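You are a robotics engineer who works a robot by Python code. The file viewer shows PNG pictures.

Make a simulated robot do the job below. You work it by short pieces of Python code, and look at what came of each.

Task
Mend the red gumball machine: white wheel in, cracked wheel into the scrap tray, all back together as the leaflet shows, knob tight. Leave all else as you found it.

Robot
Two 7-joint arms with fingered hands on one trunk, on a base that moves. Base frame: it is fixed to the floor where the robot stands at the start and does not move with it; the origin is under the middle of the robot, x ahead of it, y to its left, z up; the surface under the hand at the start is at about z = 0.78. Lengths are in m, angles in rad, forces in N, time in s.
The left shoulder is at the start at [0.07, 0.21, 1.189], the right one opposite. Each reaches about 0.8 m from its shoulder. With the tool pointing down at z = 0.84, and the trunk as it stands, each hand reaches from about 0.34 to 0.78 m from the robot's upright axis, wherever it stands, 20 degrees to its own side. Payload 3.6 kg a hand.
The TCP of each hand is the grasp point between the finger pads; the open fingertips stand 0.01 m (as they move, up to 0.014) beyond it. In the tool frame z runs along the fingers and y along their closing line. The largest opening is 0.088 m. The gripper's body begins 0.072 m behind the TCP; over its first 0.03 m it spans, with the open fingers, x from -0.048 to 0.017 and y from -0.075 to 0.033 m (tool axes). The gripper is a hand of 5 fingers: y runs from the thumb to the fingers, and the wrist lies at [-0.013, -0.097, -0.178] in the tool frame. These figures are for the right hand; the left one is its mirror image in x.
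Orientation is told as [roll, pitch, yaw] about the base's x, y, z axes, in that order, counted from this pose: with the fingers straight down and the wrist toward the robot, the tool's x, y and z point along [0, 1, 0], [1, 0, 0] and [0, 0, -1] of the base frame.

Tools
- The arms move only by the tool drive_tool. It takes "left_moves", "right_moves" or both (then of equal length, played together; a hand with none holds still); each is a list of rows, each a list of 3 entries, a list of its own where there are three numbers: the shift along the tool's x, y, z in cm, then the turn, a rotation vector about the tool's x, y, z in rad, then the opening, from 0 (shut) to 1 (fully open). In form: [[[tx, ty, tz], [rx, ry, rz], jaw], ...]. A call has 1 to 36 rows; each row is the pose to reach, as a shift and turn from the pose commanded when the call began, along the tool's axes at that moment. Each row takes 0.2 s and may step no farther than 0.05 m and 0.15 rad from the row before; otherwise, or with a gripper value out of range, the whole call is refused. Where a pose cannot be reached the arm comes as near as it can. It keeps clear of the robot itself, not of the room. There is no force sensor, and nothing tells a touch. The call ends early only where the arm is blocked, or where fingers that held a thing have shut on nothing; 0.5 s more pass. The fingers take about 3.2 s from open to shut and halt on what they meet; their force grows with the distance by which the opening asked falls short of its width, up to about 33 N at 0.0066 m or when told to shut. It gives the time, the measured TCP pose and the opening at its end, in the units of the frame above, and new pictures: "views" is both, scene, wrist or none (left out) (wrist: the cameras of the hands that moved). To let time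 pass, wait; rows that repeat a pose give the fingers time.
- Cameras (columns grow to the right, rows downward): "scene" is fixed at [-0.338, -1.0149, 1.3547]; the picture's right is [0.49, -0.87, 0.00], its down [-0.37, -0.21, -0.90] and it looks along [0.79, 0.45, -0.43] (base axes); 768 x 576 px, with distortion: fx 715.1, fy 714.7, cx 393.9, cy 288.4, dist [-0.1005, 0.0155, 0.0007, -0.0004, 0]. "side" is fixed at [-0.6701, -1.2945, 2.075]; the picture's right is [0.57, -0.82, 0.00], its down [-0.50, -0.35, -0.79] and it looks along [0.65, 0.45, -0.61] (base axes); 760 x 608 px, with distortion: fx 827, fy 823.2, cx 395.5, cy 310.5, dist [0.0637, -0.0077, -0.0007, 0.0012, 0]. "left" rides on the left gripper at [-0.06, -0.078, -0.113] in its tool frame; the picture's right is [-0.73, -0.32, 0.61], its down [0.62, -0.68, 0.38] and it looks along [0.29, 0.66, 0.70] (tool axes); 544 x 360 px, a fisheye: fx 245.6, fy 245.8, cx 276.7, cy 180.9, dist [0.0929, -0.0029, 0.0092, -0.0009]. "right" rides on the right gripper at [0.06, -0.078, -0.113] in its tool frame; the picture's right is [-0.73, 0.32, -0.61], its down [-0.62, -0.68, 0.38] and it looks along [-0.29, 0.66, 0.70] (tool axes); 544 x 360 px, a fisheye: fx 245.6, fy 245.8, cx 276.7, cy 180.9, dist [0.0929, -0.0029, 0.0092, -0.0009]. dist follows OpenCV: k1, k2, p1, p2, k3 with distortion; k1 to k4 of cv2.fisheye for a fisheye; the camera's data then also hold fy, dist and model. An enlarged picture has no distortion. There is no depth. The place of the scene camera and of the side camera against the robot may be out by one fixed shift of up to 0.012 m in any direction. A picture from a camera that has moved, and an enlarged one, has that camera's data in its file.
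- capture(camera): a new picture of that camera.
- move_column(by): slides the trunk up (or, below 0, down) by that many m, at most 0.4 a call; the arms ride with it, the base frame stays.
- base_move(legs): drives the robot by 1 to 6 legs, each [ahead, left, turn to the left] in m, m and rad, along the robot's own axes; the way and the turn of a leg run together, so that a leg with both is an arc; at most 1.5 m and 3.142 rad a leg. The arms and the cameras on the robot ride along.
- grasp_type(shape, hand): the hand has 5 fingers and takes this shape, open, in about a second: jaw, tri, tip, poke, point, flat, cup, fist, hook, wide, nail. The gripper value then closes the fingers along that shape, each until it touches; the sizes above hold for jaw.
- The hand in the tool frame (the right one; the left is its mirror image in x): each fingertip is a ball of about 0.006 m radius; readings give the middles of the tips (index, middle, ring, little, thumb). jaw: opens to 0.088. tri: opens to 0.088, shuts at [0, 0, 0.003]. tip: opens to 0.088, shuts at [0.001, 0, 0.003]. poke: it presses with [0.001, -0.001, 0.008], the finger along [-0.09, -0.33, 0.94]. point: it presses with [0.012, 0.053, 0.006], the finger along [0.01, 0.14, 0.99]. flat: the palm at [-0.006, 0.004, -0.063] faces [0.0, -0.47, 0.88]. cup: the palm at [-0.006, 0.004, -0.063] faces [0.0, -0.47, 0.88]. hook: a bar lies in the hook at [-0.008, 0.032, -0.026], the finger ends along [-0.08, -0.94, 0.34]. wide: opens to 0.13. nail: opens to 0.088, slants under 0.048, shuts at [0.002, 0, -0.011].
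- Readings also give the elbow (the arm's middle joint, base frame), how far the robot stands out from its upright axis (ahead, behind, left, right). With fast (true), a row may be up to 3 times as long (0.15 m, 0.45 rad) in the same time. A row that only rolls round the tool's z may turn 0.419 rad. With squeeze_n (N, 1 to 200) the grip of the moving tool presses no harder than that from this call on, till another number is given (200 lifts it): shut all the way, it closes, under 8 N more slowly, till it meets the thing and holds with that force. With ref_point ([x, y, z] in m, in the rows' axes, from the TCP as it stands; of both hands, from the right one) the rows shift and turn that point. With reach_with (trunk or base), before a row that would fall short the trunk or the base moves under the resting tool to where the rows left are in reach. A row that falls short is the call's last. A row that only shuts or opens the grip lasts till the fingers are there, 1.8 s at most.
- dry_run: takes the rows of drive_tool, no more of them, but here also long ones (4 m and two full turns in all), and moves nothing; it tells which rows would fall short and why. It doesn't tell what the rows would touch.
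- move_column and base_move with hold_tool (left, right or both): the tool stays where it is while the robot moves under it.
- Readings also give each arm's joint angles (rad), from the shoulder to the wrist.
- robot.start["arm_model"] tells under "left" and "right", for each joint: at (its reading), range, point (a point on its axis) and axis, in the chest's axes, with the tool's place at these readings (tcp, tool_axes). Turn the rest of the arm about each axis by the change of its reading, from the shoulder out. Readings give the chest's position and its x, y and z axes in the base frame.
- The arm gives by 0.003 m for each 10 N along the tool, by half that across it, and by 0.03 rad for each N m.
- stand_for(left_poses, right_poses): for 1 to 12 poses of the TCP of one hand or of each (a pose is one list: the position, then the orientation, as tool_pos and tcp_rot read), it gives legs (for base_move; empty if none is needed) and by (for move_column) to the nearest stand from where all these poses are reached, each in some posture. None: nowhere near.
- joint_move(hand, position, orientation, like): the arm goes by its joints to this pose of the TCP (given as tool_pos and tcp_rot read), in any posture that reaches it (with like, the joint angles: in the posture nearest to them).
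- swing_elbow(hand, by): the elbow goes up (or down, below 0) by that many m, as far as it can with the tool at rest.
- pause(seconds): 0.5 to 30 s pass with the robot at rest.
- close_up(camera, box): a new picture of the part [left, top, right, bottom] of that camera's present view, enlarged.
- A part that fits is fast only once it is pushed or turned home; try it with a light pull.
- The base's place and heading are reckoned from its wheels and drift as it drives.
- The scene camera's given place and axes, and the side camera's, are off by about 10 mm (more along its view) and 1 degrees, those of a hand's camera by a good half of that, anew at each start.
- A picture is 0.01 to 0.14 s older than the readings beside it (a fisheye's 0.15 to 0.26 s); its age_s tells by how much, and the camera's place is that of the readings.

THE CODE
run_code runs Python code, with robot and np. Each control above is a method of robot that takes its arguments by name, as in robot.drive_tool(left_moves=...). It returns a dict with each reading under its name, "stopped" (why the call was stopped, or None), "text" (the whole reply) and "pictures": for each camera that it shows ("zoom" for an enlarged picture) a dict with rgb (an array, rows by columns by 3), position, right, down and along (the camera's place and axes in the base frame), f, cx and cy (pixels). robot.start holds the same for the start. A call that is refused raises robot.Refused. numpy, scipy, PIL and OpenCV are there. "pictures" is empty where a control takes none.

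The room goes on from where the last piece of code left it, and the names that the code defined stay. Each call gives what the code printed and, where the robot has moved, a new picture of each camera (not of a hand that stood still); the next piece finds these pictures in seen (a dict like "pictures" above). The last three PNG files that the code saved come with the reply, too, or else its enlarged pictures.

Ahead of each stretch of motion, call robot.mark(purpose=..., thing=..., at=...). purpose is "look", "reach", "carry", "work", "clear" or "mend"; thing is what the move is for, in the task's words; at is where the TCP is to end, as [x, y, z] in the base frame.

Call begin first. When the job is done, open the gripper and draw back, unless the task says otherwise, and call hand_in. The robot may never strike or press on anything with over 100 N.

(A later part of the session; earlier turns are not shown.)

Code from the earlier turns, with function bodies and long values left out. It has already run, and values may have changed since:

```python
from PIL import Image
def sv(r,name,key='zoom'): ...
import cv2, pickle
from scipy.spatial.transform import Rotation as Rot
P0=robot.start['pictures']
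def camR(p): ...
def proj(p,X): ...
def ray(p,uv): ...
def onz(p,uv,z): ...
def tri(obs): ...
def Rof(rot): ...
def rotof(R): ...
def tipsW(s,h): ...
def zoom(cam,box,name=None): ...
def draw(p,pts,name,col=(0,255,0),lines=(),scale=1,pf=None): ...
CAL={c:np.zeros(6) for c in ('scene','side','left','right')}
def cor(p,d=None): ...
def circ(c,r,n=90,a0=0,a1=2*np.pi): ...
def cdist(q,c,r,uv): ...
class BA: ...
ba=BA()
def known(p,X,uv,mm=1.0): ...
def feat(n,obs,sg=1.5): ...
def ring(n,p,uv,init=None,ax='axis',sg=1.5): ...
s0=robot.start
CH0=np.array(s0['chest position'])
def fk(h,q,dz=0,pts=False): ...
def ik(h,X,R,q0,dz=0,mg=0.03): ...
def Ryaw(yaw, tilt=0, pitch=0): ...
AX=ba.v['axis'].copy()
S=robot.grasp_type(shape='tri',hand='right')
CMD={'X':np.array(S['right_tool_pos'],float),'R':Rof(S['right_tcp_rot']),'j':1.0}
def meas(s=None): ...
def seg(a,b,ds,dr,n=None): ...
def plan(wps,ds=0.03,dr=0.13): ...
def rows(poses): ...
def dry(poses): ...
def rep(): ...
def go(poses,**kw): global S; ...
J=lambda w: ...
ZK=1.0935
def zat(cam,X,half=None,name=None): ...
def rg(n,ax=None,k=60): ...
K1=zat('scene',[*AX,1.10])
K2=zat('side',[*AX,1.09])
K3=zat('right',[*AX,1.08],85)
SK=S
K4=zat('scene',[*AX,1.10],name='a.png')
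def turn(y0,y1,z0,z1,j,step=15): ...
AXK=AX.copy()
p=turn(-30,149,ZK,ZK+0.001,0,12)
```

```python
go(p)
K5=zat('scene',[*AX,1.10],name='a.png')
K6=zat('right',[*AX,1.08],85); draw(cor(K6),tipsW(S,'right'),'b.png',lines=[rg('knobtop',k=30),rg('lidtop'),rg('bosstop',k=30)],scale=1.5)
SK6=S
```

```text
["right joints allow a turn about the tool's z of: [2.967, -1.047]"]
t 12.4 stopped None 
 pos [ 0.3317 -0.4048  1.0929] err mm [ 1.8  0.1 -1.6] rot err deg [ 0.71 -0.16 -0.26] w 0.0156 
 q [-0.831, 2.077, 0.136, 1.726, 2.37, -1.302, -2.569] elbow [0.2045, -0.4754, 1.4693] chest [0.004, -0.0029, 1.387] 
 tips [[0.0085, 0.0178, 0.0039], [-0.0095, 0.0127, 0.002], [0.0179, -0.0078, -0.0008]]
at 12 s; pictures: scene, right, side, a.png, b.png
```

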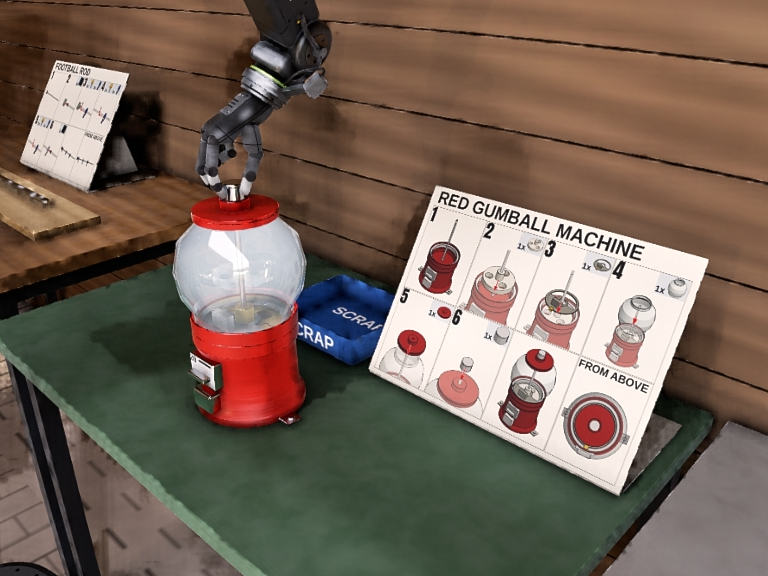

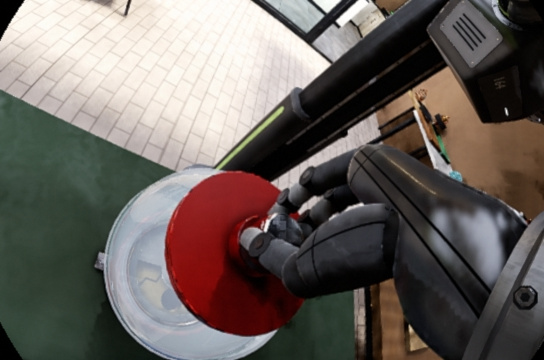

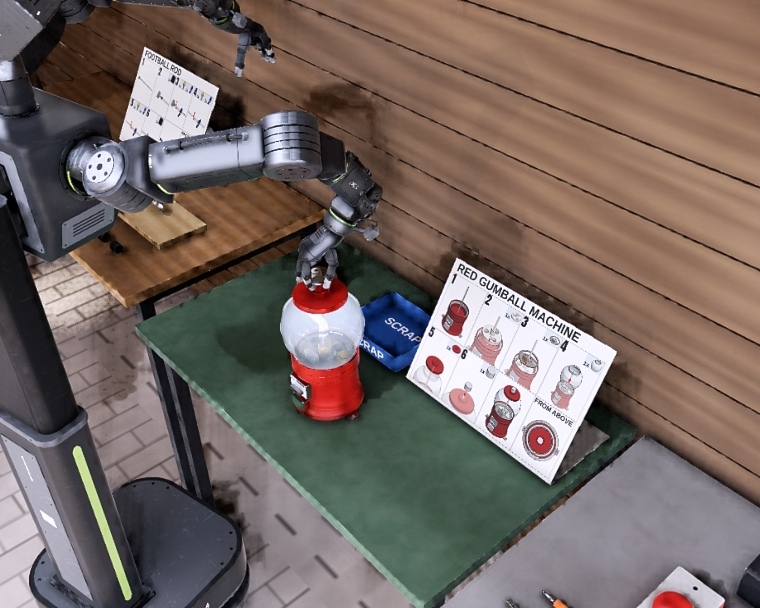

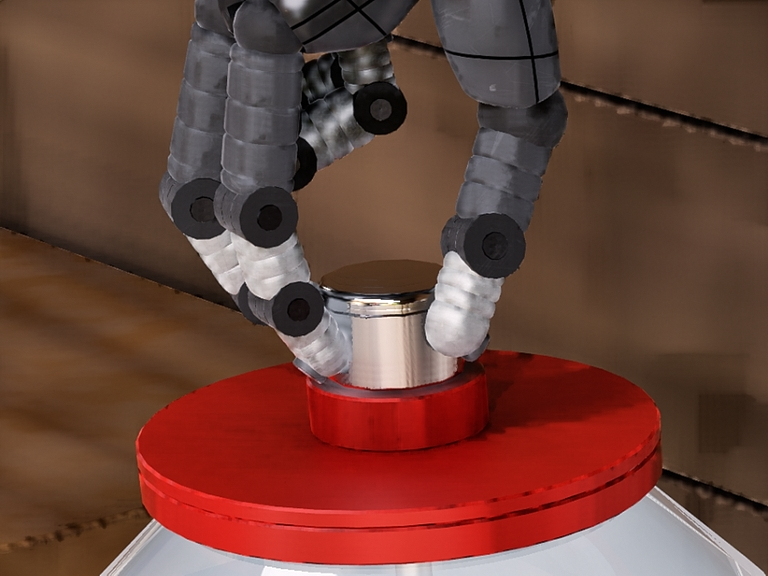

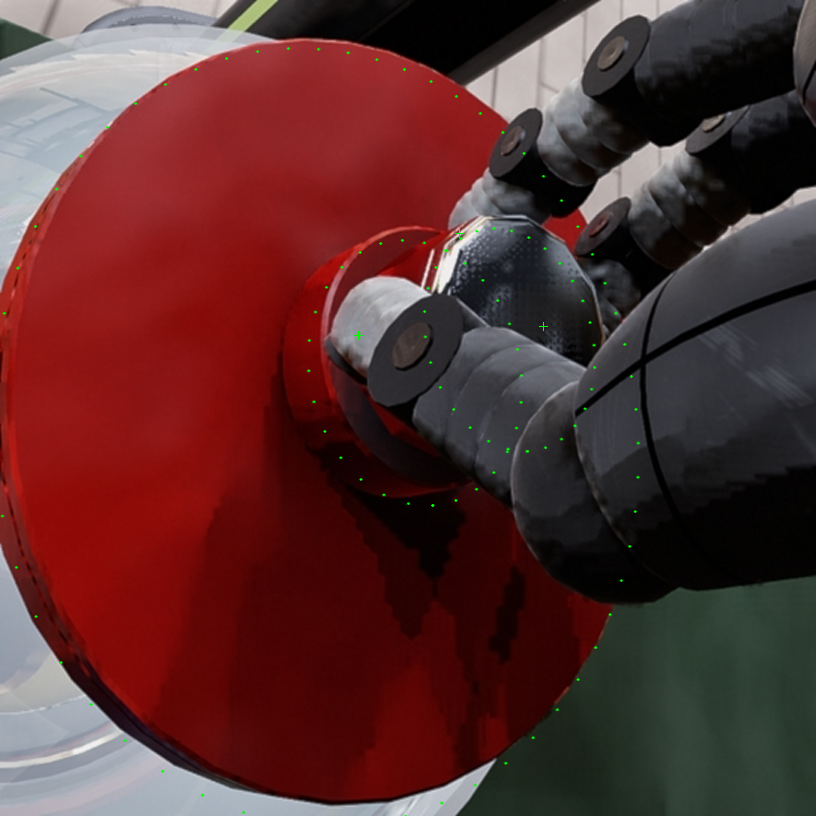

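```python
def strip(ps,box,name,sc=4):
    ims=[cv2.resize(np.asarray(p['rgb'])[box[1]:box[3],box[0]:box[2]].astype('uint8'),None,fx=sc,fy=sc,interpolation=cv2.INTER_CUBIC) for p in ps]
    Image.fromarray(np.concatenate(ims,1)).save(name)
strip([K1,K4,K5],[300,240,490,420],'a.png',3)
def knobprof(p):
    g=np.asarray(p['rgb']).astype(float)[270:410,380:405,1].mean(1); return g
def knobbot(p):
    g=np.asarray(p['rgb']).astype(float)[:,380:400,1].mean(1)
    d=np.gradient(g); i=330+np.argmin(d[330:410]); w=-np.minimum(d[i-2:i+3],0); return (w*np.arange(i-2,i+3)).sum()/w.sum()
u=proj(cor(K1),[[*AX,1.08],[*AX,1.081]]); PXMM=u[0,1]-u[1,1]
print(PXMM,[knobbot(p) for p in (K1,K4,K5)])
```

```text
4.420828105153987 [np.float64(389.6024853392907), np.float64(389.98623208766514), np.float64(387.873032808749)]
at 12 s; pictures: a.png
```

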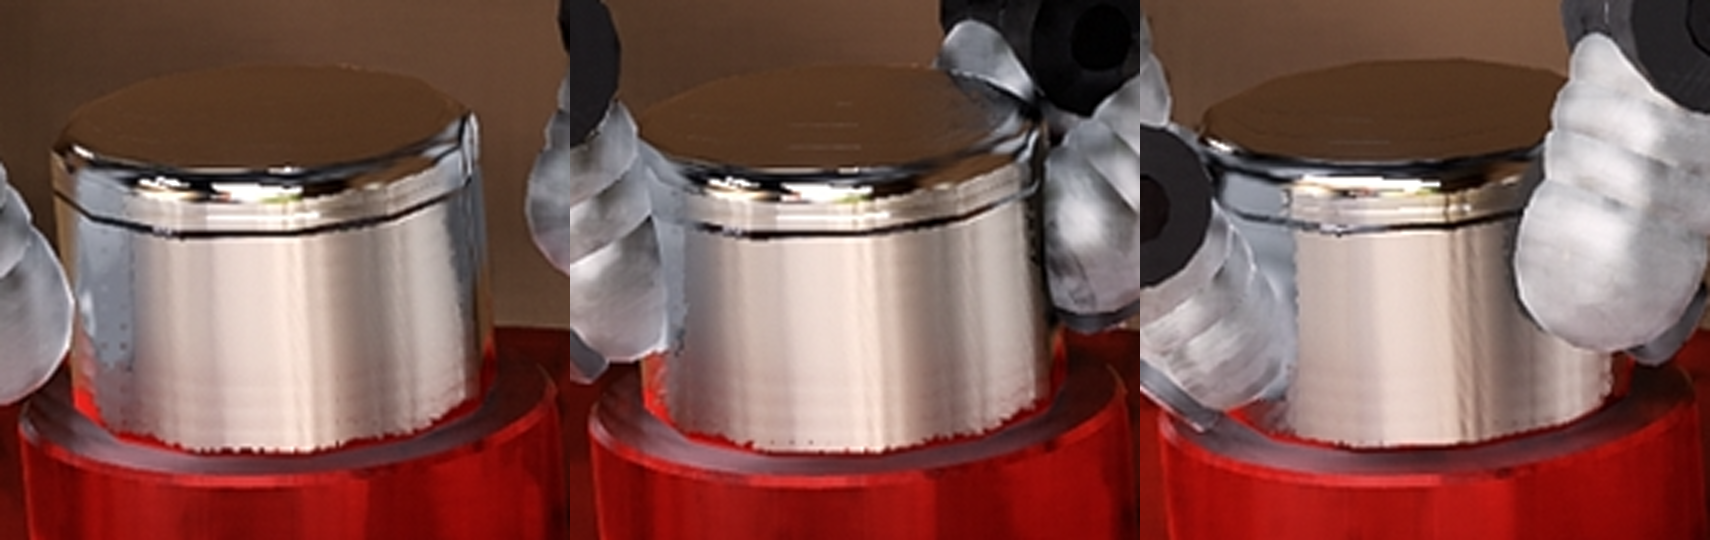

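```python
robot.mark(purpose='work',thing='knob',at=[*AX,ZK])
JO=0.6
go(plan([dict(j=JO,n=1)])+turn(149,-30,ZK+0.001,ZK-0.001,JO,20))
print(knobbot(zat('scene',[*AX,1.10])))
go(plan([dict(j=0,n=1)]),squeeze_n=12)
K7=zat('scene',[*AX,1.10],name='a.png')
go(turn(-30,149,ZK-0.001,ZK+0.0015,0,15))
K8=zat('scene',[*AX,1.10],name='b.png'); print(knobbot(K7),knobbot(K8))
```

```text
['right hand out of reach, approached as far as the arm can: row 10 (row 10: joint 2, 5 at its end (1 is at the shoulder); short by 0.002 m and 0.07 rad)', "right joints allow a turn about the tool's z of: [0.0, -5.934]"]
t 17.0 stopped None 
 pos [ 0.3294 -0.4045  1.0924] err mm [-0.5  0.4 -0.1] rot err deg [ 0.56 -0.29  4.22] w 0.0518 
 q [-0.693, 2.559, -0.572, 2.447, 2.859, 0.817, -0.08] elbow [0.248, -0.392, 1.567] chest [0.0033, -0.003, 1.3895] 
 tips [[0.0071, 0.0313, 0.0026], [-0.0082, 0.0318, 0.0026], [-0.0001, -0.0328, 0.0024]]
388.10778617083093
["right joints allow a turn about the tool's z of: [0.0, -5.934]"]
t 19.9 stopped None 
 pos [ 0.3296 -0.404   1.0926] err mm [-0.3  0.9  0.1] rot err deg [ 0.56 -0.29  4.22] w 0.0213 
 q [-0.691, 2.56, -0.574, 2.449, 2.861, 0.817, -0.082] elbow [0.248, -0.392, 1.567] chest [0.0034, -0.0025, 1.3888] 
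 tips [[0.0074, 0.0151, 0.0033], [-0.0072, 0.0169, 0.0022], [0.0001, -0.018, 0.0018]]
["right joints allow a turn about the tool's z of: [3.665, -2.793]"]
t 22.9 stopped None 
 pos [ 0.3274 -0.4078  1.0951] err mm [-2.5 -2.9  0.1] rot err deg [ 0.17 -0.88  4.15] w 0.0204 
 q [-0.812, 2.334, -0.099, 1.752, -0.536, 1.14, 0.323] elbow [0.2433, -0.4328, 1.5107] chest [0.0023, -0.0045, 1.3866] 
 tips [[0.0074, 0.0151, 0.0033], [-0.0072, 0.0169, 0.0022], [0.001, -0.0183, 0.0015]]
388.0916782246879 385.72018996277757
at 23 s; pictures: scene, right, side, a.png, b.png
```

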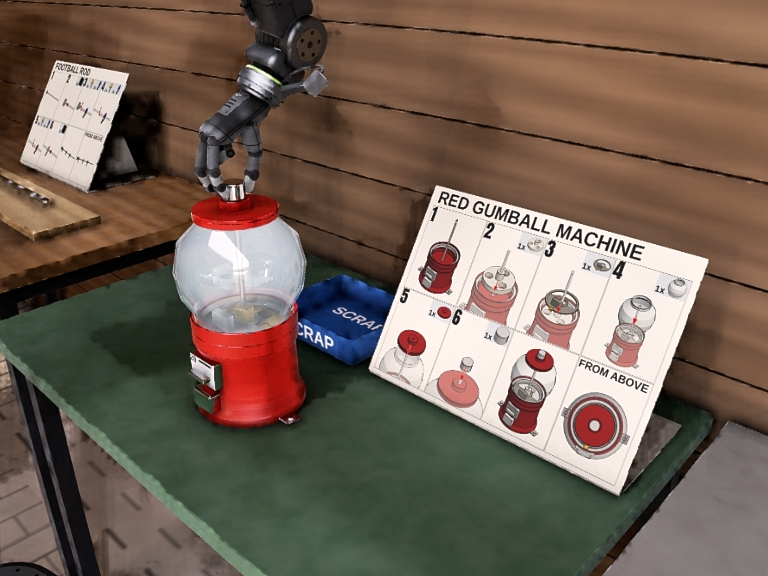

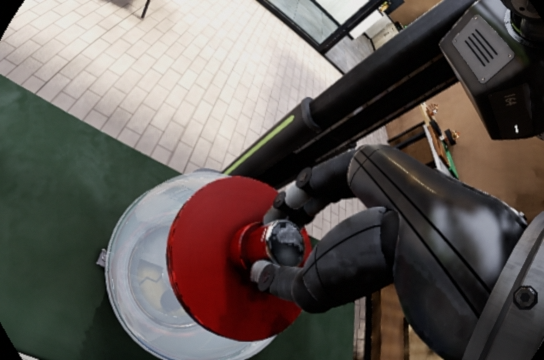

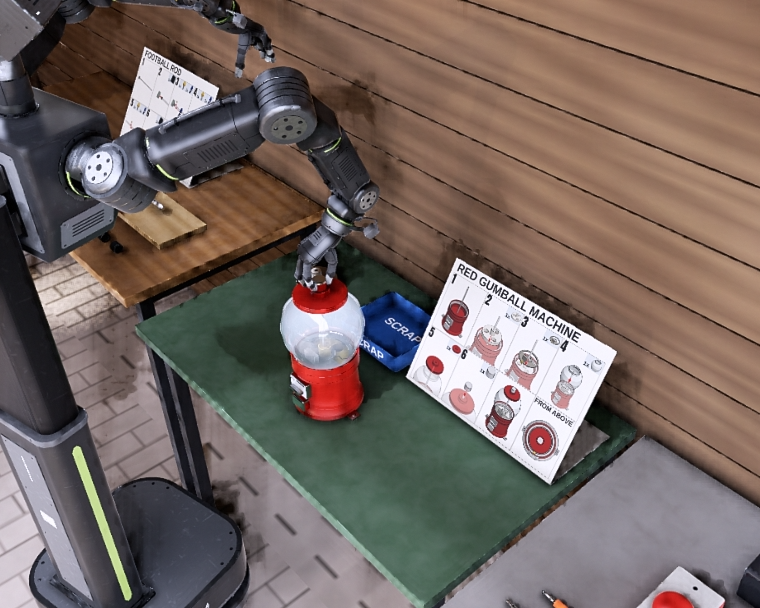

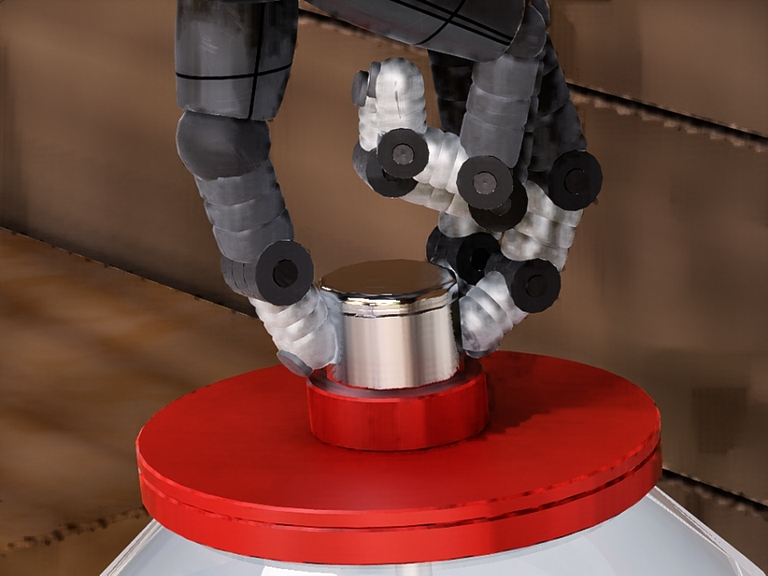

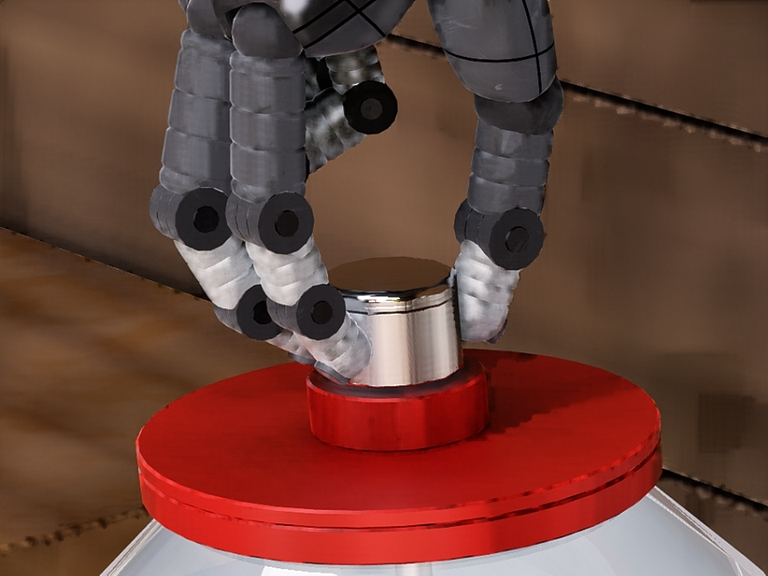

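```python
draw(cor(K8),tipsW(S,'right'),'a.png')
K9=zat('right',[*AX,1.08],85); draw(cor(K9),tipsW(S,'right'),'b.png',lines=[rg('knobtop',k=30),rg('lidtop'),rg('bosstop',k=30)],scale=1.5)
SK9=S
CMD['R']=Ryaw(153.2)
dry(turn(153.2,315,ZK+0.0015,ZK+0.002,0,15))
print(S['text'])
```

```text
every row is in reach
right fingertips at the last pose, as now bent (base frame): [[0.345, -0.409, 1.094], [0.335, -0.421, 1.093], [0.31, -0.417, 1.151], [0.303, -0.424, 1.155], [0.316, -0.391, 1.094]]
time_s: 22.9
left_tool_pos: [0.541, -0.0914, 1.3992]
left_tcp_rot: [0.003, 0.001, 0.0]
left_grip_width: 0.0874
left_shape: jaw
left_fingertips: [[-0.005, 0.0494, 0.002], [0.0099, 0.05, 0.0029], [0.0227, 0.0504, -0.0003], [0.0364, 0.0482, -0.0164], [-0.0002, -0.0495, 0.0012]]
left_joint angles: [2.152, 0.047, -1.719, 1.346, -1.6, 1.41, -1.833]
left_elbow: [0.3336, 0.1947, 1.5556]
right_tool_pos: [0.3274, -0.4078, 1.0951]
right_tcp_rot: [-0.01, 0.012, 2.673]
right_grip_width: 0.0204
right_shape: tri
right_fingertips: [[0.0074, 0.0151, 0.0033], [-0.0072, 0.0169, 0.0022], [-0.0201, -0.0044, -0.0547], [-0.0306, -0.0044, -0.0586], [0.001, -0.0183, 0.0015]]
right_joint angles: [-0.812, 2.334, -0.099, 1.752, -0.536, 1.14, 0.323]
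right_elbow: [0.2433, -0.4328, 1.5107]
right joints allow a turn about the tool's z of: [3.665, -2.793]
trunk travel left (down, up): [-0.924, 0.016]
robot x, y, heading: [-0.0012, -0.0035, 0.007]
stands out: [0.604, 0.267, 0.267, 0.525]
chest position: [0.0023, -0.0045, 1.3866]
chest axes: [[1.0, -0.0001, -0.002], [0.0001, 1.0, 0.0031], [0.002, -0.0031, 1.0]]
at 23 s; pictures: scene, side, a.png, b.png
```

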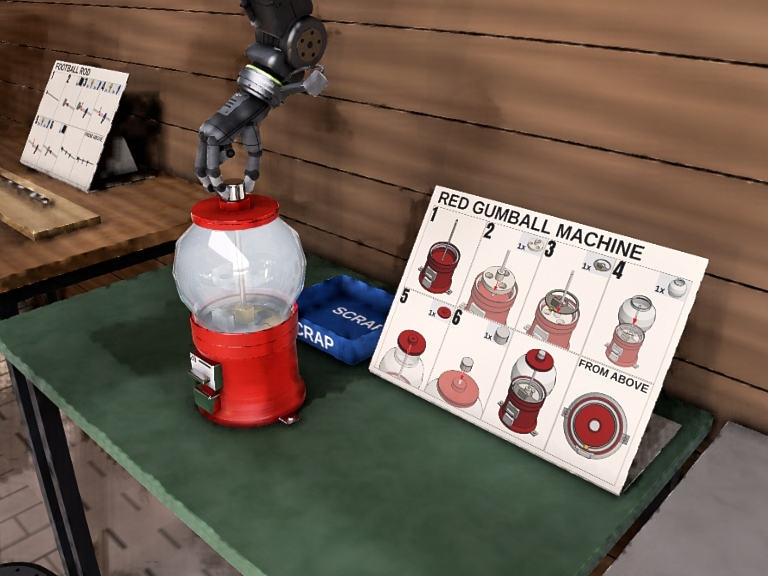

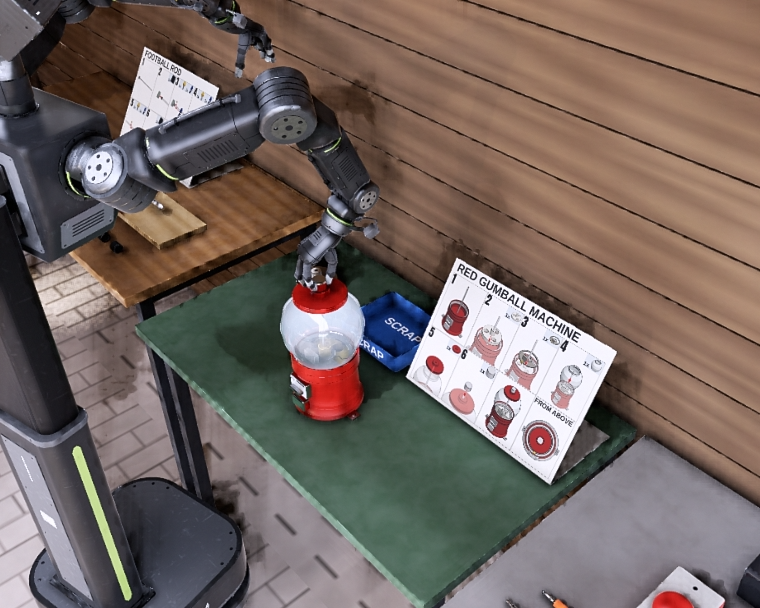

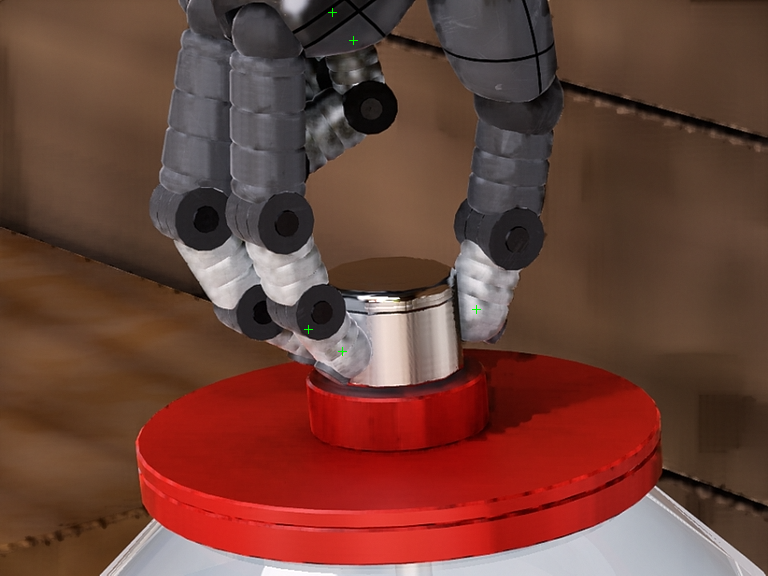

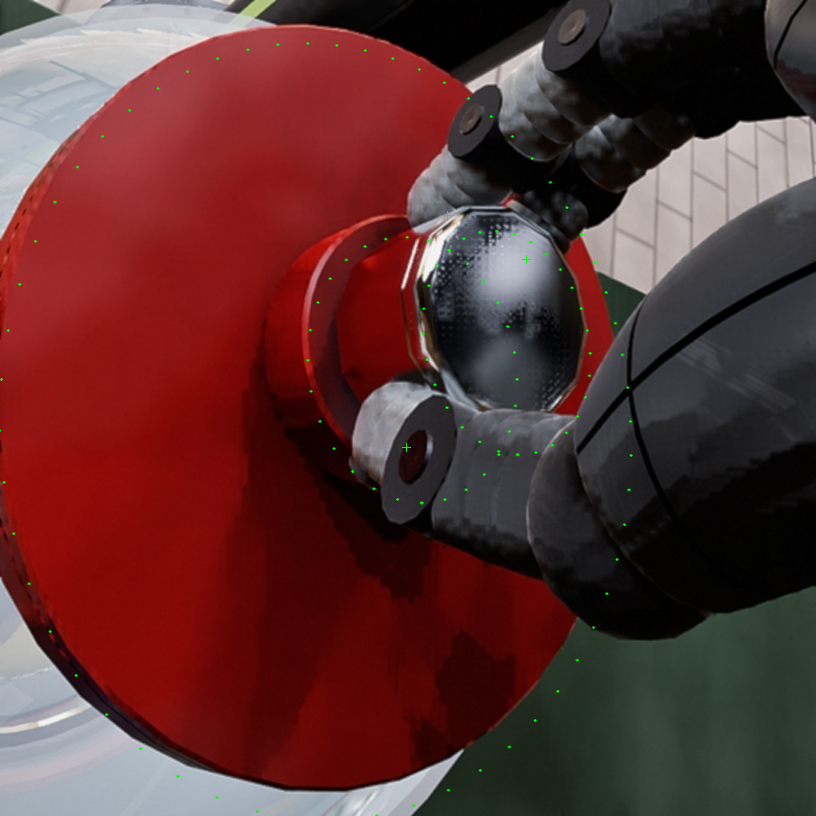

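```python
def shifted(q,d,about):
    q=dict(q); Rm=Rot.from_rotvec(d[3:]).as_matrix()
    q['position']=about+Rm@(q['position']-about)+d[:3]
    for k in('right','down','along'): q[k]=Rm@q[k]
    return q
def ringp(n,p,uv,pose,st,init=None,ax='axis',sg=1.5):
    if init is not None: ba.var(n,init)
    if pose not in ba.v:
        ba.var(pose,np.zeros(6)); ba.add('pr'+pose,lambda v:v[pose]/np.array([.001]*3+[.004]*3))
    uv=np.array(uv,float); about=np.array(st['right_tool_pos'])
    ba.add(n+pose,lambda v:cdist(shifted(cor(p,v[p['cam']]),v[pose],about),[v[ax][0],v[ax][1],v[n][0]],v[n][1],uv)/sg)
u15=lambda L:(np.array(L,float)+.5)/1.5-.5
ringp('lidtop',K3,u15([(130,117),(200,72),(300,50),(400,69),(480,115),(630,360),(560,710),(500,785)]),'pK3',SK)
ringp('bosstop',K3,u15([(340,275),(319,350),(335,430),(400,243)]),'pK3',SK)
ringp('lidtop',K6,u15([(130,103),(200,60),(310,39),(400,53),(490,105),(600,632),(520,735),(430,790),(345,803)]),'pK6',SK6)
ringp('bosstop',K6,u15([(420,227),(370,238),(328,285),(345,410),(390,465)]),'pK6',SK6,sg=2.5)
ringp('lidtop',K9,u15([(130,88),(200,45),(300,25),(400,43),(470,82),(609,320),(560,650),(480,735),(400,777),(320,790)]),'pK9',SK9)
ringp('bosstop',K9,u15([(395,215),(340,238),(310,290),(305,350),(325,410)]),'pK9',SK9,sg=2.5)
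known(K1,tipsW(SK,'right')[[1,3,4]],[(529,324),(393,111),(297,348)],mm=1.5)
known(K2,tipsW(SK,'right')[[1,3,4]],[(468,295),(382,219),(315,323)],mm=1.5)
known(K5,tipsW(SK6,'right')[[0,4]],[(328,352),(455,328)],mm=1.5)
known(K8,tipsW(SK9,'right')[[0,4]],[(346,353),(478,313)],mm=1.5)
ba.solve()
for k in ['scene','side','right','axis','lidtop','knobtop','bosstop','footb','whub','pK3','pK6','pK9']: print(k,ba.v[k],ba.sd[k])
for st in (s0,SK,SK6,SK9):
    X,R=fk('right',st['right_joint angles'],st['chest position'][2]-CH0[2]); print(X-st['right_tool_pos'],st['chest position'],st['left_tool_pos'])
```

```text
res knownright [-1.   0.8 -0.9  0.6 -0.7  0.7  0.5 -3.3]
  res lidbotside [ 1.6  0.6 -0.5 -0.9 -2.5]
  res rimscene [-0.9 -0.8 -1.4 -0.7  0.8  2.5  2.7  0.7]
  res lidtoppK3 [ 0.1  0.4  0.3 -0.5 -1.  -0.3 -1.4  3.6]
scene [-0.0072 -0.0103  0.0007  0.0054  0.0129 -0.0044] [0.0019 0.0018 0.0027 0.0021 0.0019 0.001 ]
side [ 0.0036  0.0012 -0.0037 -0.011  -0.0073  0.0102] [0.0031 0.0036 0.0042 0.0022 0.0018 0.001 ]
right [-0.0003 -0.0091  0.0036  0.0072  0.0042  0.0022] [0.0004 0.0005 0.0007 0.0024 0.0018 0.0021]
axis [ 0.3289 -0.4052] [0.0003 0.0003]
lidtop [1.0693 0.056 ] [0.0004 0.0003]
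knobtop [1.1017 0.0146] [0.0005 0.0004]
bosstop [1.0808 0.0189] [0.0004 0.0001]
footb [0.7799 0.0784] [0.0012 0.0005]
whub [ 0.646  -0.1174  0.8211] [0.0017 0.0014 0.0016]
pK3 [ 0.0007  0.0003 -0.0007 -0.0029 -0.0035 -0.    ] [0.0004 0.0004 0.0005 0.0039 0.004  0.004 ]
pK6 [ 0.0005 -0.0018 -0.0003  0.0005  0.0008  0.    ] [0.0006 0.0006 0.0005 0.0038 0.0036 0.004 ]
pK9 [ 0.0015  0.0004  0.0005  0.0015 -0.0029 -0.0001] [0.0007 0.0006 0.0005 0.0038 0.004  0.004 ]
[-0.0016  0.0016  0.004 ] [0.0025, -0.0023, 1.1898] [0.5409, -0.0891, 1.1994]
[-0.0006  0.0016  0.003 ] [0.0021, -0.0026, 1.39] [0.5405, -0.0894, 1.399]
[-0.0023  0.0022  0.0032] [0.004, -0.0029, 1.387] [0.543, -0.0887, 1.3985]
[-0.0011  0.0031  0.0011] [0.0023, -0.0045, 1.3866] [0.541, -0.0914, 1.3992]
at 23 s; pictures: none, as the robot has not moved
```

```python
for c in CAL: CAL[c]=ba.v[c].copy()
AX=ba.v['axis'].copy(); AXK=np.array([0.3288,-0.4056])
KBOX=None
def kpic(name=None):
    u=np.array([(K1['cx'],K1['cy'])]); return zoom('scene',KB,name)
# the same box as before
old=dict(CAL); f=P0['scene']
u=proj(cor(f,np.array([-0.0064,-0.0095,0.0025,0.0065,0.0121,-0.0049])),[0.3299,-0.4049,1.10])[0]; KB=[u[0]-64,u[1]-48,u[0]+64,u[1]+48]
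k=kpic(); print(k['cx'],k['cy'],K1['cx'],K1['cy'],knobbot(k))
def turn(y0,y1,z0,z1,j,step=15,off=(0,0),blend=3):
    n=int(np.ceil(abs(y1-y0)/step-1e-6)); o=np.array([off[0],off[1],0.])
    d0=CMD['X']-(np.array([*AXK,z0])-Ryaw(y0)@o); out=[]
    if np.linalg.norm(d0)>0.008: d0=d0*0
    for i in range(1,n+1):
        R=Ryaw(y0+(y1-y0)*i/n); out.append((np.array([*AXK,z0+(z1-z0)*i/n])-R@o+d0*max(0,1-i/blend),R,j))
    return out
def go(poses,**kw):
    global S
    while poses:
        part,poses=poses[:36],poses[36:]
        S=robot.drive_tool(right_moves=rows(part),**kw)
        CMD['X'],CMD['R'],CMD['j']=part[-1]
        if S['stopped'] or 'out of reach' in S['text']:
            CMD['X'],CMD['R']=meas()
            print(S['text']); raise RuntimeError('stopped: '+str(S['stopped']))
    extra=[l for l in S['text'].split('\n') if not l.startswith(('time_s','left_','right_','trunk','robot x','stands','chest'))]
    if extra: print(extra)
    rep()
p=turn(153.2,303.2,ZK+0.0015,ZK+0.003,0,15,off=(-0.002,-0.0005))
try:
    go(p)
except robot.Refused as e: print(e)
K10=kpic('a.png'); print(knobbot(K10))
```

```text
1337.6 907.4 1337.6 907.4 385.72155150269714
["right joints allow a turn about the tool's z of: [6.283, -2.967]"]
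t 25.5 stopped None 
 pos [ 0.33   -0.4056  1.0957] err mm [-0.7 -0.7 -0.8] rot err deg [ 0.33 -0.61 -0.09] w 0.02 
 q [-0.585, 2.267, -0.298, 2.47, -2.604, 1.056, -0.443] elbow [0.1979, -0.4515, 1.5341] chest [0.0053, -0.0029, 1.3902] 
 tips [[0.0086, 0.0144, 0.0033], [-0.0078, 0.0178, 0.0033], [0.0003, -0.018, 0.0022]]
383.41451446280996
at 26 s; pictures: scene, right, side, a.png
```

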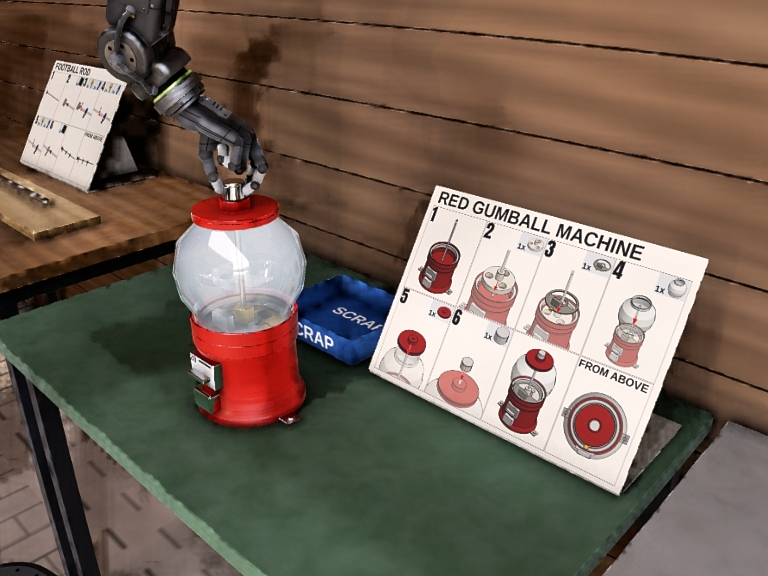

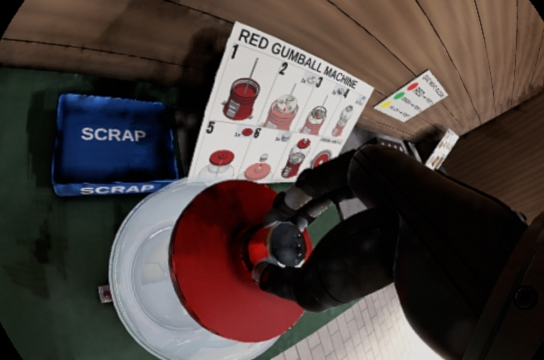

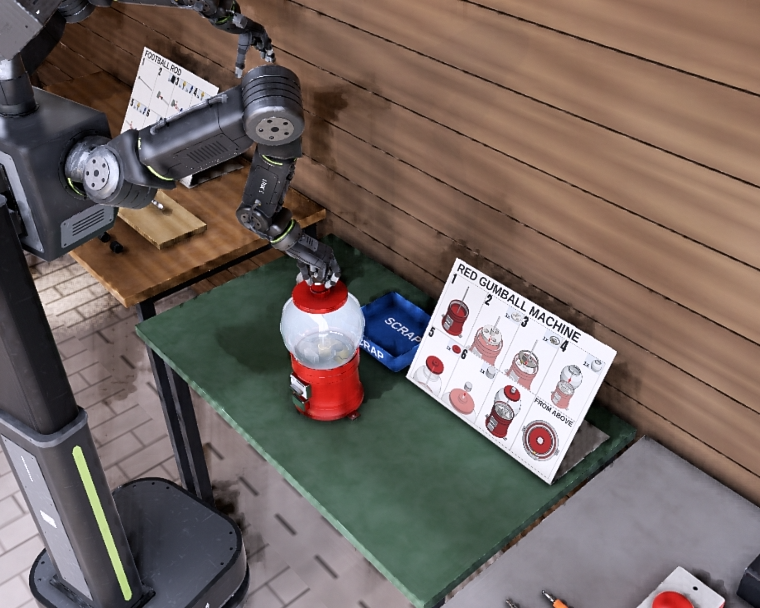

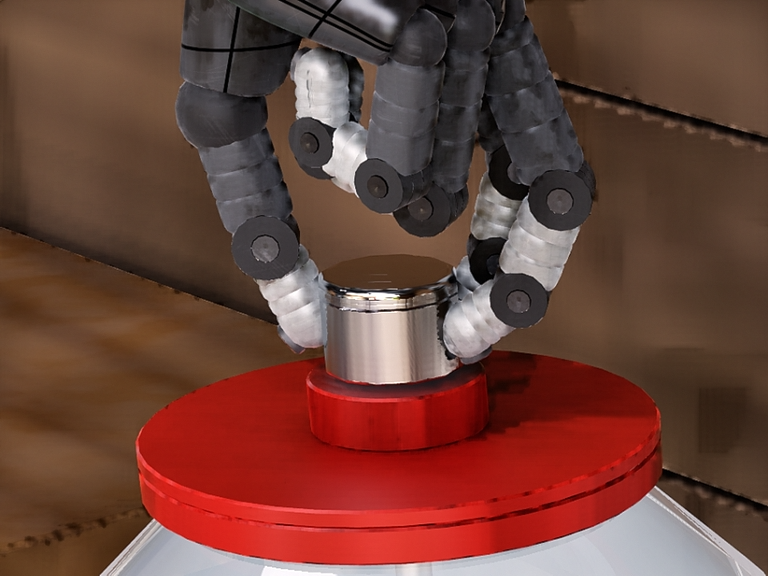

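```python
OFF=(-0.001,0)
p=plan([dict(j=0.55,n=1)])+turn(303.2,3.2,ZK+0.003,ZK,0.55,20,off=OFF)
r=dry(p)
if 'every row' in r['text']:
    go(p); print(knobbot(kpic()))
    go(plan([dict(j=0,n=1)]),squeeze_n=12); print(knobbot(kpic('a.png')))
    p=turn(3.2,303.2,ZK,ZK+0.003,0,15,off=OFF)
    r=dry(p)
    if 'every row' in r['text']:
        go(p); print(knobbot(kpic('b.png')))
```

```text
every row is in reach
right fingertips at the last pose, as now bent (base frame): [[0.341, -0.395, 1.092], [0.345, -0.411, 1.092], [0.324, -0.425, 1.149], [0.324, -0.435, 1.153], [0.309, -0.405, 1.092]]
["right joints allow a turn about the tool's z of: [1.047, -5.411]"]
t 30.4 stopped None 
 pos [ 0.3264 -0.4045  1.0942] err mm [-2.3  0.1  0.7] rot err deg [ 0.54 -0.37 -0.16] w 0.0484 
 q [0.412, 1.981, -1.185, 2.34, 0.318, -0.349, 1.389] elbow [0.0394, -0.5043, 1.4823] chest [0.0028, -0.0027, 1.3895] 
 tips [[0.0084, 0.0298, 0.0028], [-0.0072, 0.0303, 0.003], [0.0002, -0.0313, 0.0024]]
383.43595679012344
["right joints allow a turn about the tool's z of: [1.047, -5.411]"]
t 32.4 stopped None 
 pos [ 0.3284 -0.4035  1.0951] err mm [-0.3  1.1  1.6] rot err deg [ 0.32 -0.61 -0.05] w 0.0213 
 q [0.415, 1.983, -1.189, 2.342, 0.309, -0.349, 1.391] elbow [0.0406, -0.4998, 1.4836] chest [0.0027, -0.0029, 1.3891] 
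 tips [[0.0069, 0.0155, 0.0039], [-0.0068, 0.0179, 0.004], [0.0008, -0.0182, 0.0019]]
383.44242892062266
right hand would fall short: row 12, 13, 14, 15, 16 (row 12: joint 6, 7 at its end (1 is at the shoulder); short by 0.002 m and 1.082 rad; another posture of the arm reaches the last pose; with reach_with the robot looks for a place from which the rows are in reach)
right fingertips at the last pose, as now bent (base frame): [[0.343, -0.414, 1.094], [0.332, -0.423, 1.093], [0.307, -0.411, 1.148], [0.299, -0.415, 1.153], [0.319, -0.389, 1.095]]
at 32 s; pictures: scene, right, side, a.png
```

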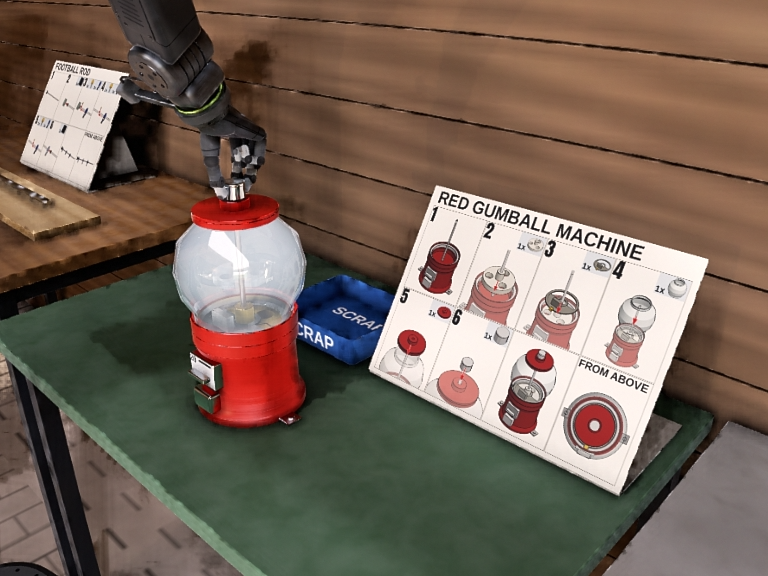

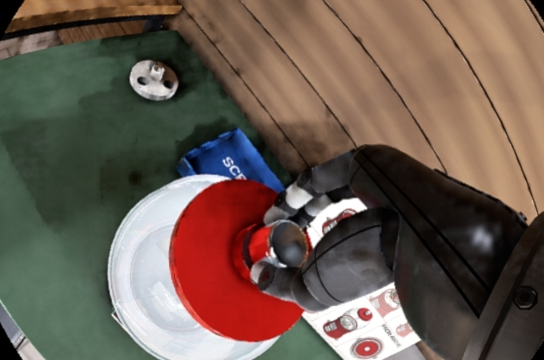

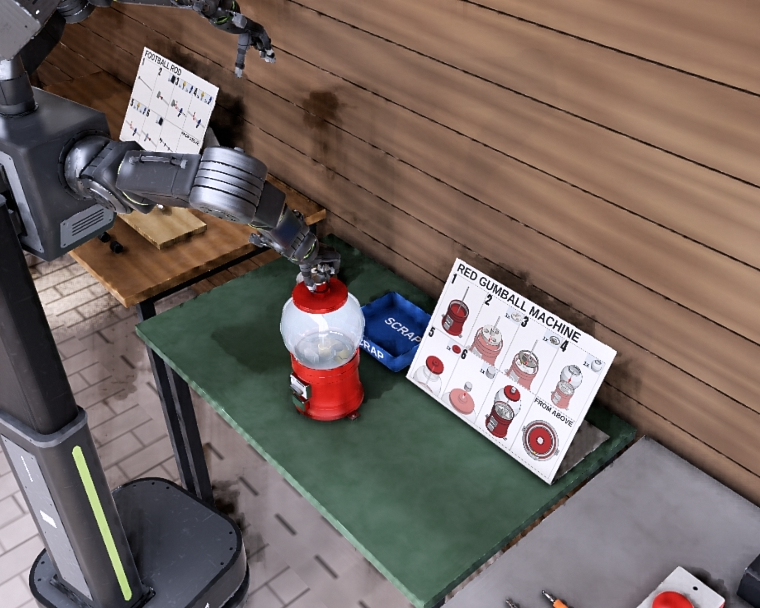

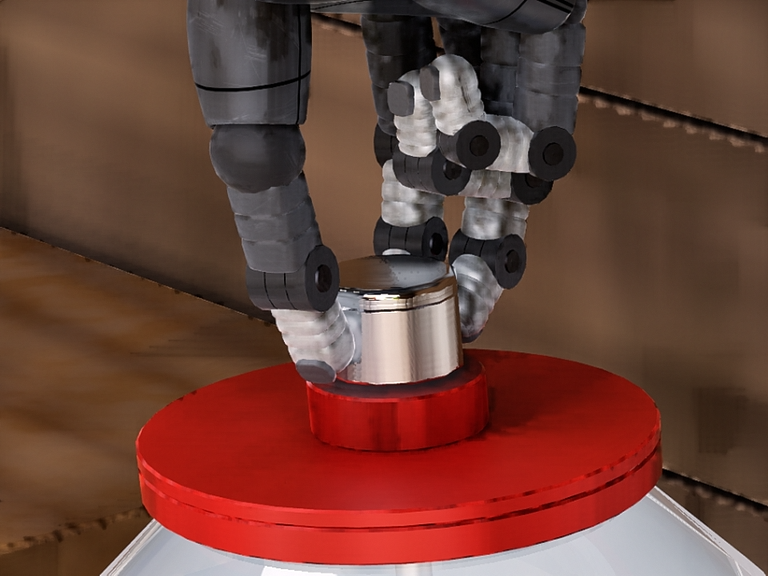

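```python
p=turn(3.2,160,ZK,ZK+0.003,0,15,off=OFF)
r=dry(p)
if 'every row' in r['text']:
    go(p); print(knobbot(kpic('b.png')))
    for y in (-20,-40,-55,-80):
        print(y); dry(plan([dict(j=0.55,n=1)])+turn(160,y,ZK+0.003,ZK,0.55,20,off=OFF)+turn(y,160,ZK,ZK+.003,0,15,off=OFF,blend=1))
```

```text
every row is in reach
right fingertips at the last pose, as now bent (base frame): [[0.309, -0.407, 1.093], [0.312, -0.393, 1.093], [0.339, -0.388, 1.149], [0.343, -0.38, 1.154], [0.343, -0.413, 1.096]]
["right joints allow a turn about the tool's z of: [3.665, -2.793]"]
t 35.3 stopped None 
 pos [ 0.3265 -0.4079  1.0955] err mm [-2.  -1.4 -1. ] rot err deg [ 0.16 -0.24 -0.14] w 0.0187 
 q [-0.813, 2.234, 0.019, 1.768, -0.733, 1.234, 0.389] elbow [0.2246, -0.4509, 1.4995] chest [0.004, -0.0057, 1.3882] 
 tips [[0.0072, 0.015, 0.0037], [-0.0079, 0.0169, 0.004], [0.0008, -0.0192, 0.0025]]
381.05658972449737
-20
every row is in reach
right fingertips at the last pose, as now bent (base frame): [[0.31, -0.407, 1.093], [0.314, -0.393, 1.093], [0.336, -0.387, 1.153], [0.342, -0.379, 1.158], [0.344, -0.413, 1.095]]
-40
every row is in reach
right fingertips at the last pose, as now bent (base frame): [[0.31, -0.407, 1.093], [0.314, -0.393, 1.093], [0.336, -0.387, 1.153], [0.342, -0.379, 1.158], [0.344, -0.413, 1.095]]
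-55
every row is in reach
right fingertips at the last pose, as now bent (base frame): [[0.31, -0.407, 1.093], [0.314, -0.393, 1.093], [0.336, -0.387, 1.153], [0.342, -0.379, 1.158], [0.344, -0.413, 1.095]]
-80
every row is in reach
right fingertips at the last pose, as now bent (base frame): [[0.31, -0.407, 1.093], [0.314, -0.393, 1.093], [0.336, -0.387, 1.153], [0.342, -0.379, 1.158], [0.344, -0.413, 1.095]]
at 35 s; pictures: scene, right, side, b.png
```

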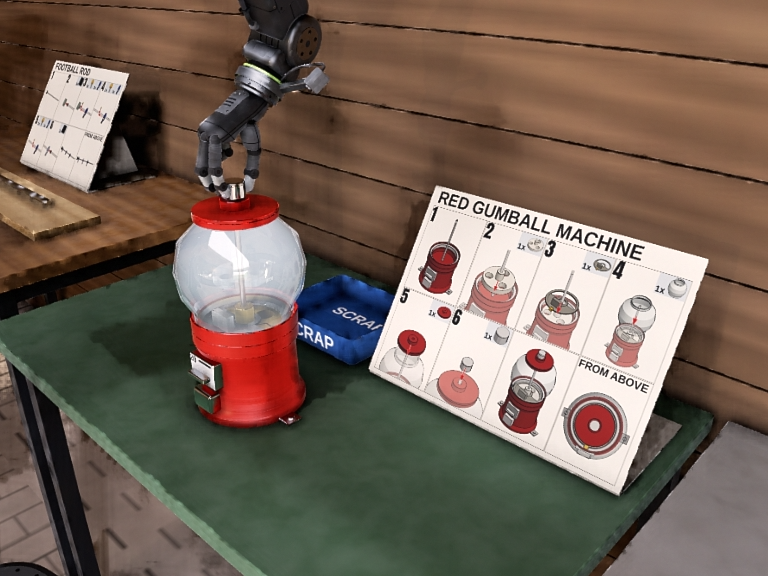

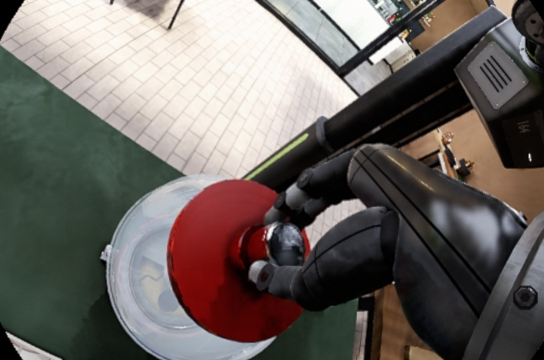

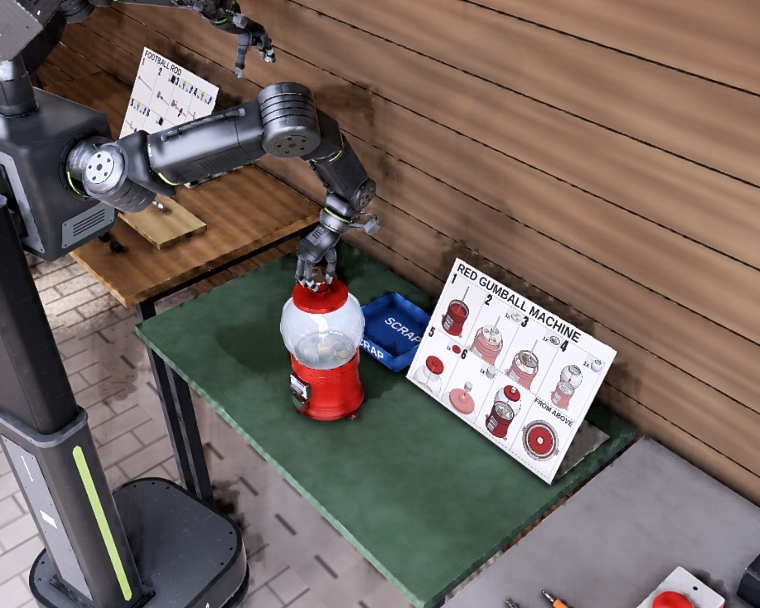

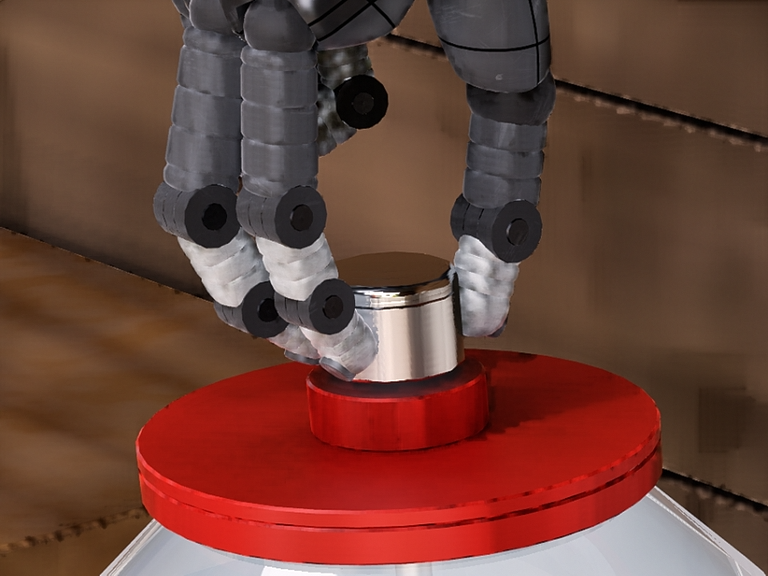

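```python
p=turn(160,305,ZK+0.003,ZK+0.005,0,15,off=OFF)
r=dry(p)
if 'every row' in r['text']:
    go(p); print(knobbot(kpic('b.png')))
```

```text
every row is in reach
right fingertips at the last pose, as now bent (base frame): [[0.342, -0.413, 1.096], [0.331, -0.423, 1.095], [0.309, -0.414, 1.154], [0.299, -0.418, 1.159], [0.318, -0.388, 1.096]]
["right joints allow a turn about the tool's z of: [6.283, -2.967]"]
t 37.8 stopped None 
 pos [ 0.3296 -0.4042  1.0973] err mm [-0.   0.8 -1.2] rot err deg [ 0.07 -0.3  -0.18] w 0.0185 
 q [-0.548, 2.251, -0.326, 2.484, -2.625, 1.054, -0.482] elbow [0.1905, -0.4537, 1.532] chest [0.007, -0.0029, 1.3895] 
 tips [[0.0084, 0.0154, 0.0043], [-0.0078, 0.0188, 0.0033], [-0.0005, -0.0182, 0.0033]]
378.7577606792252
at 38 s; pictures: scene, right, side, b.png
```

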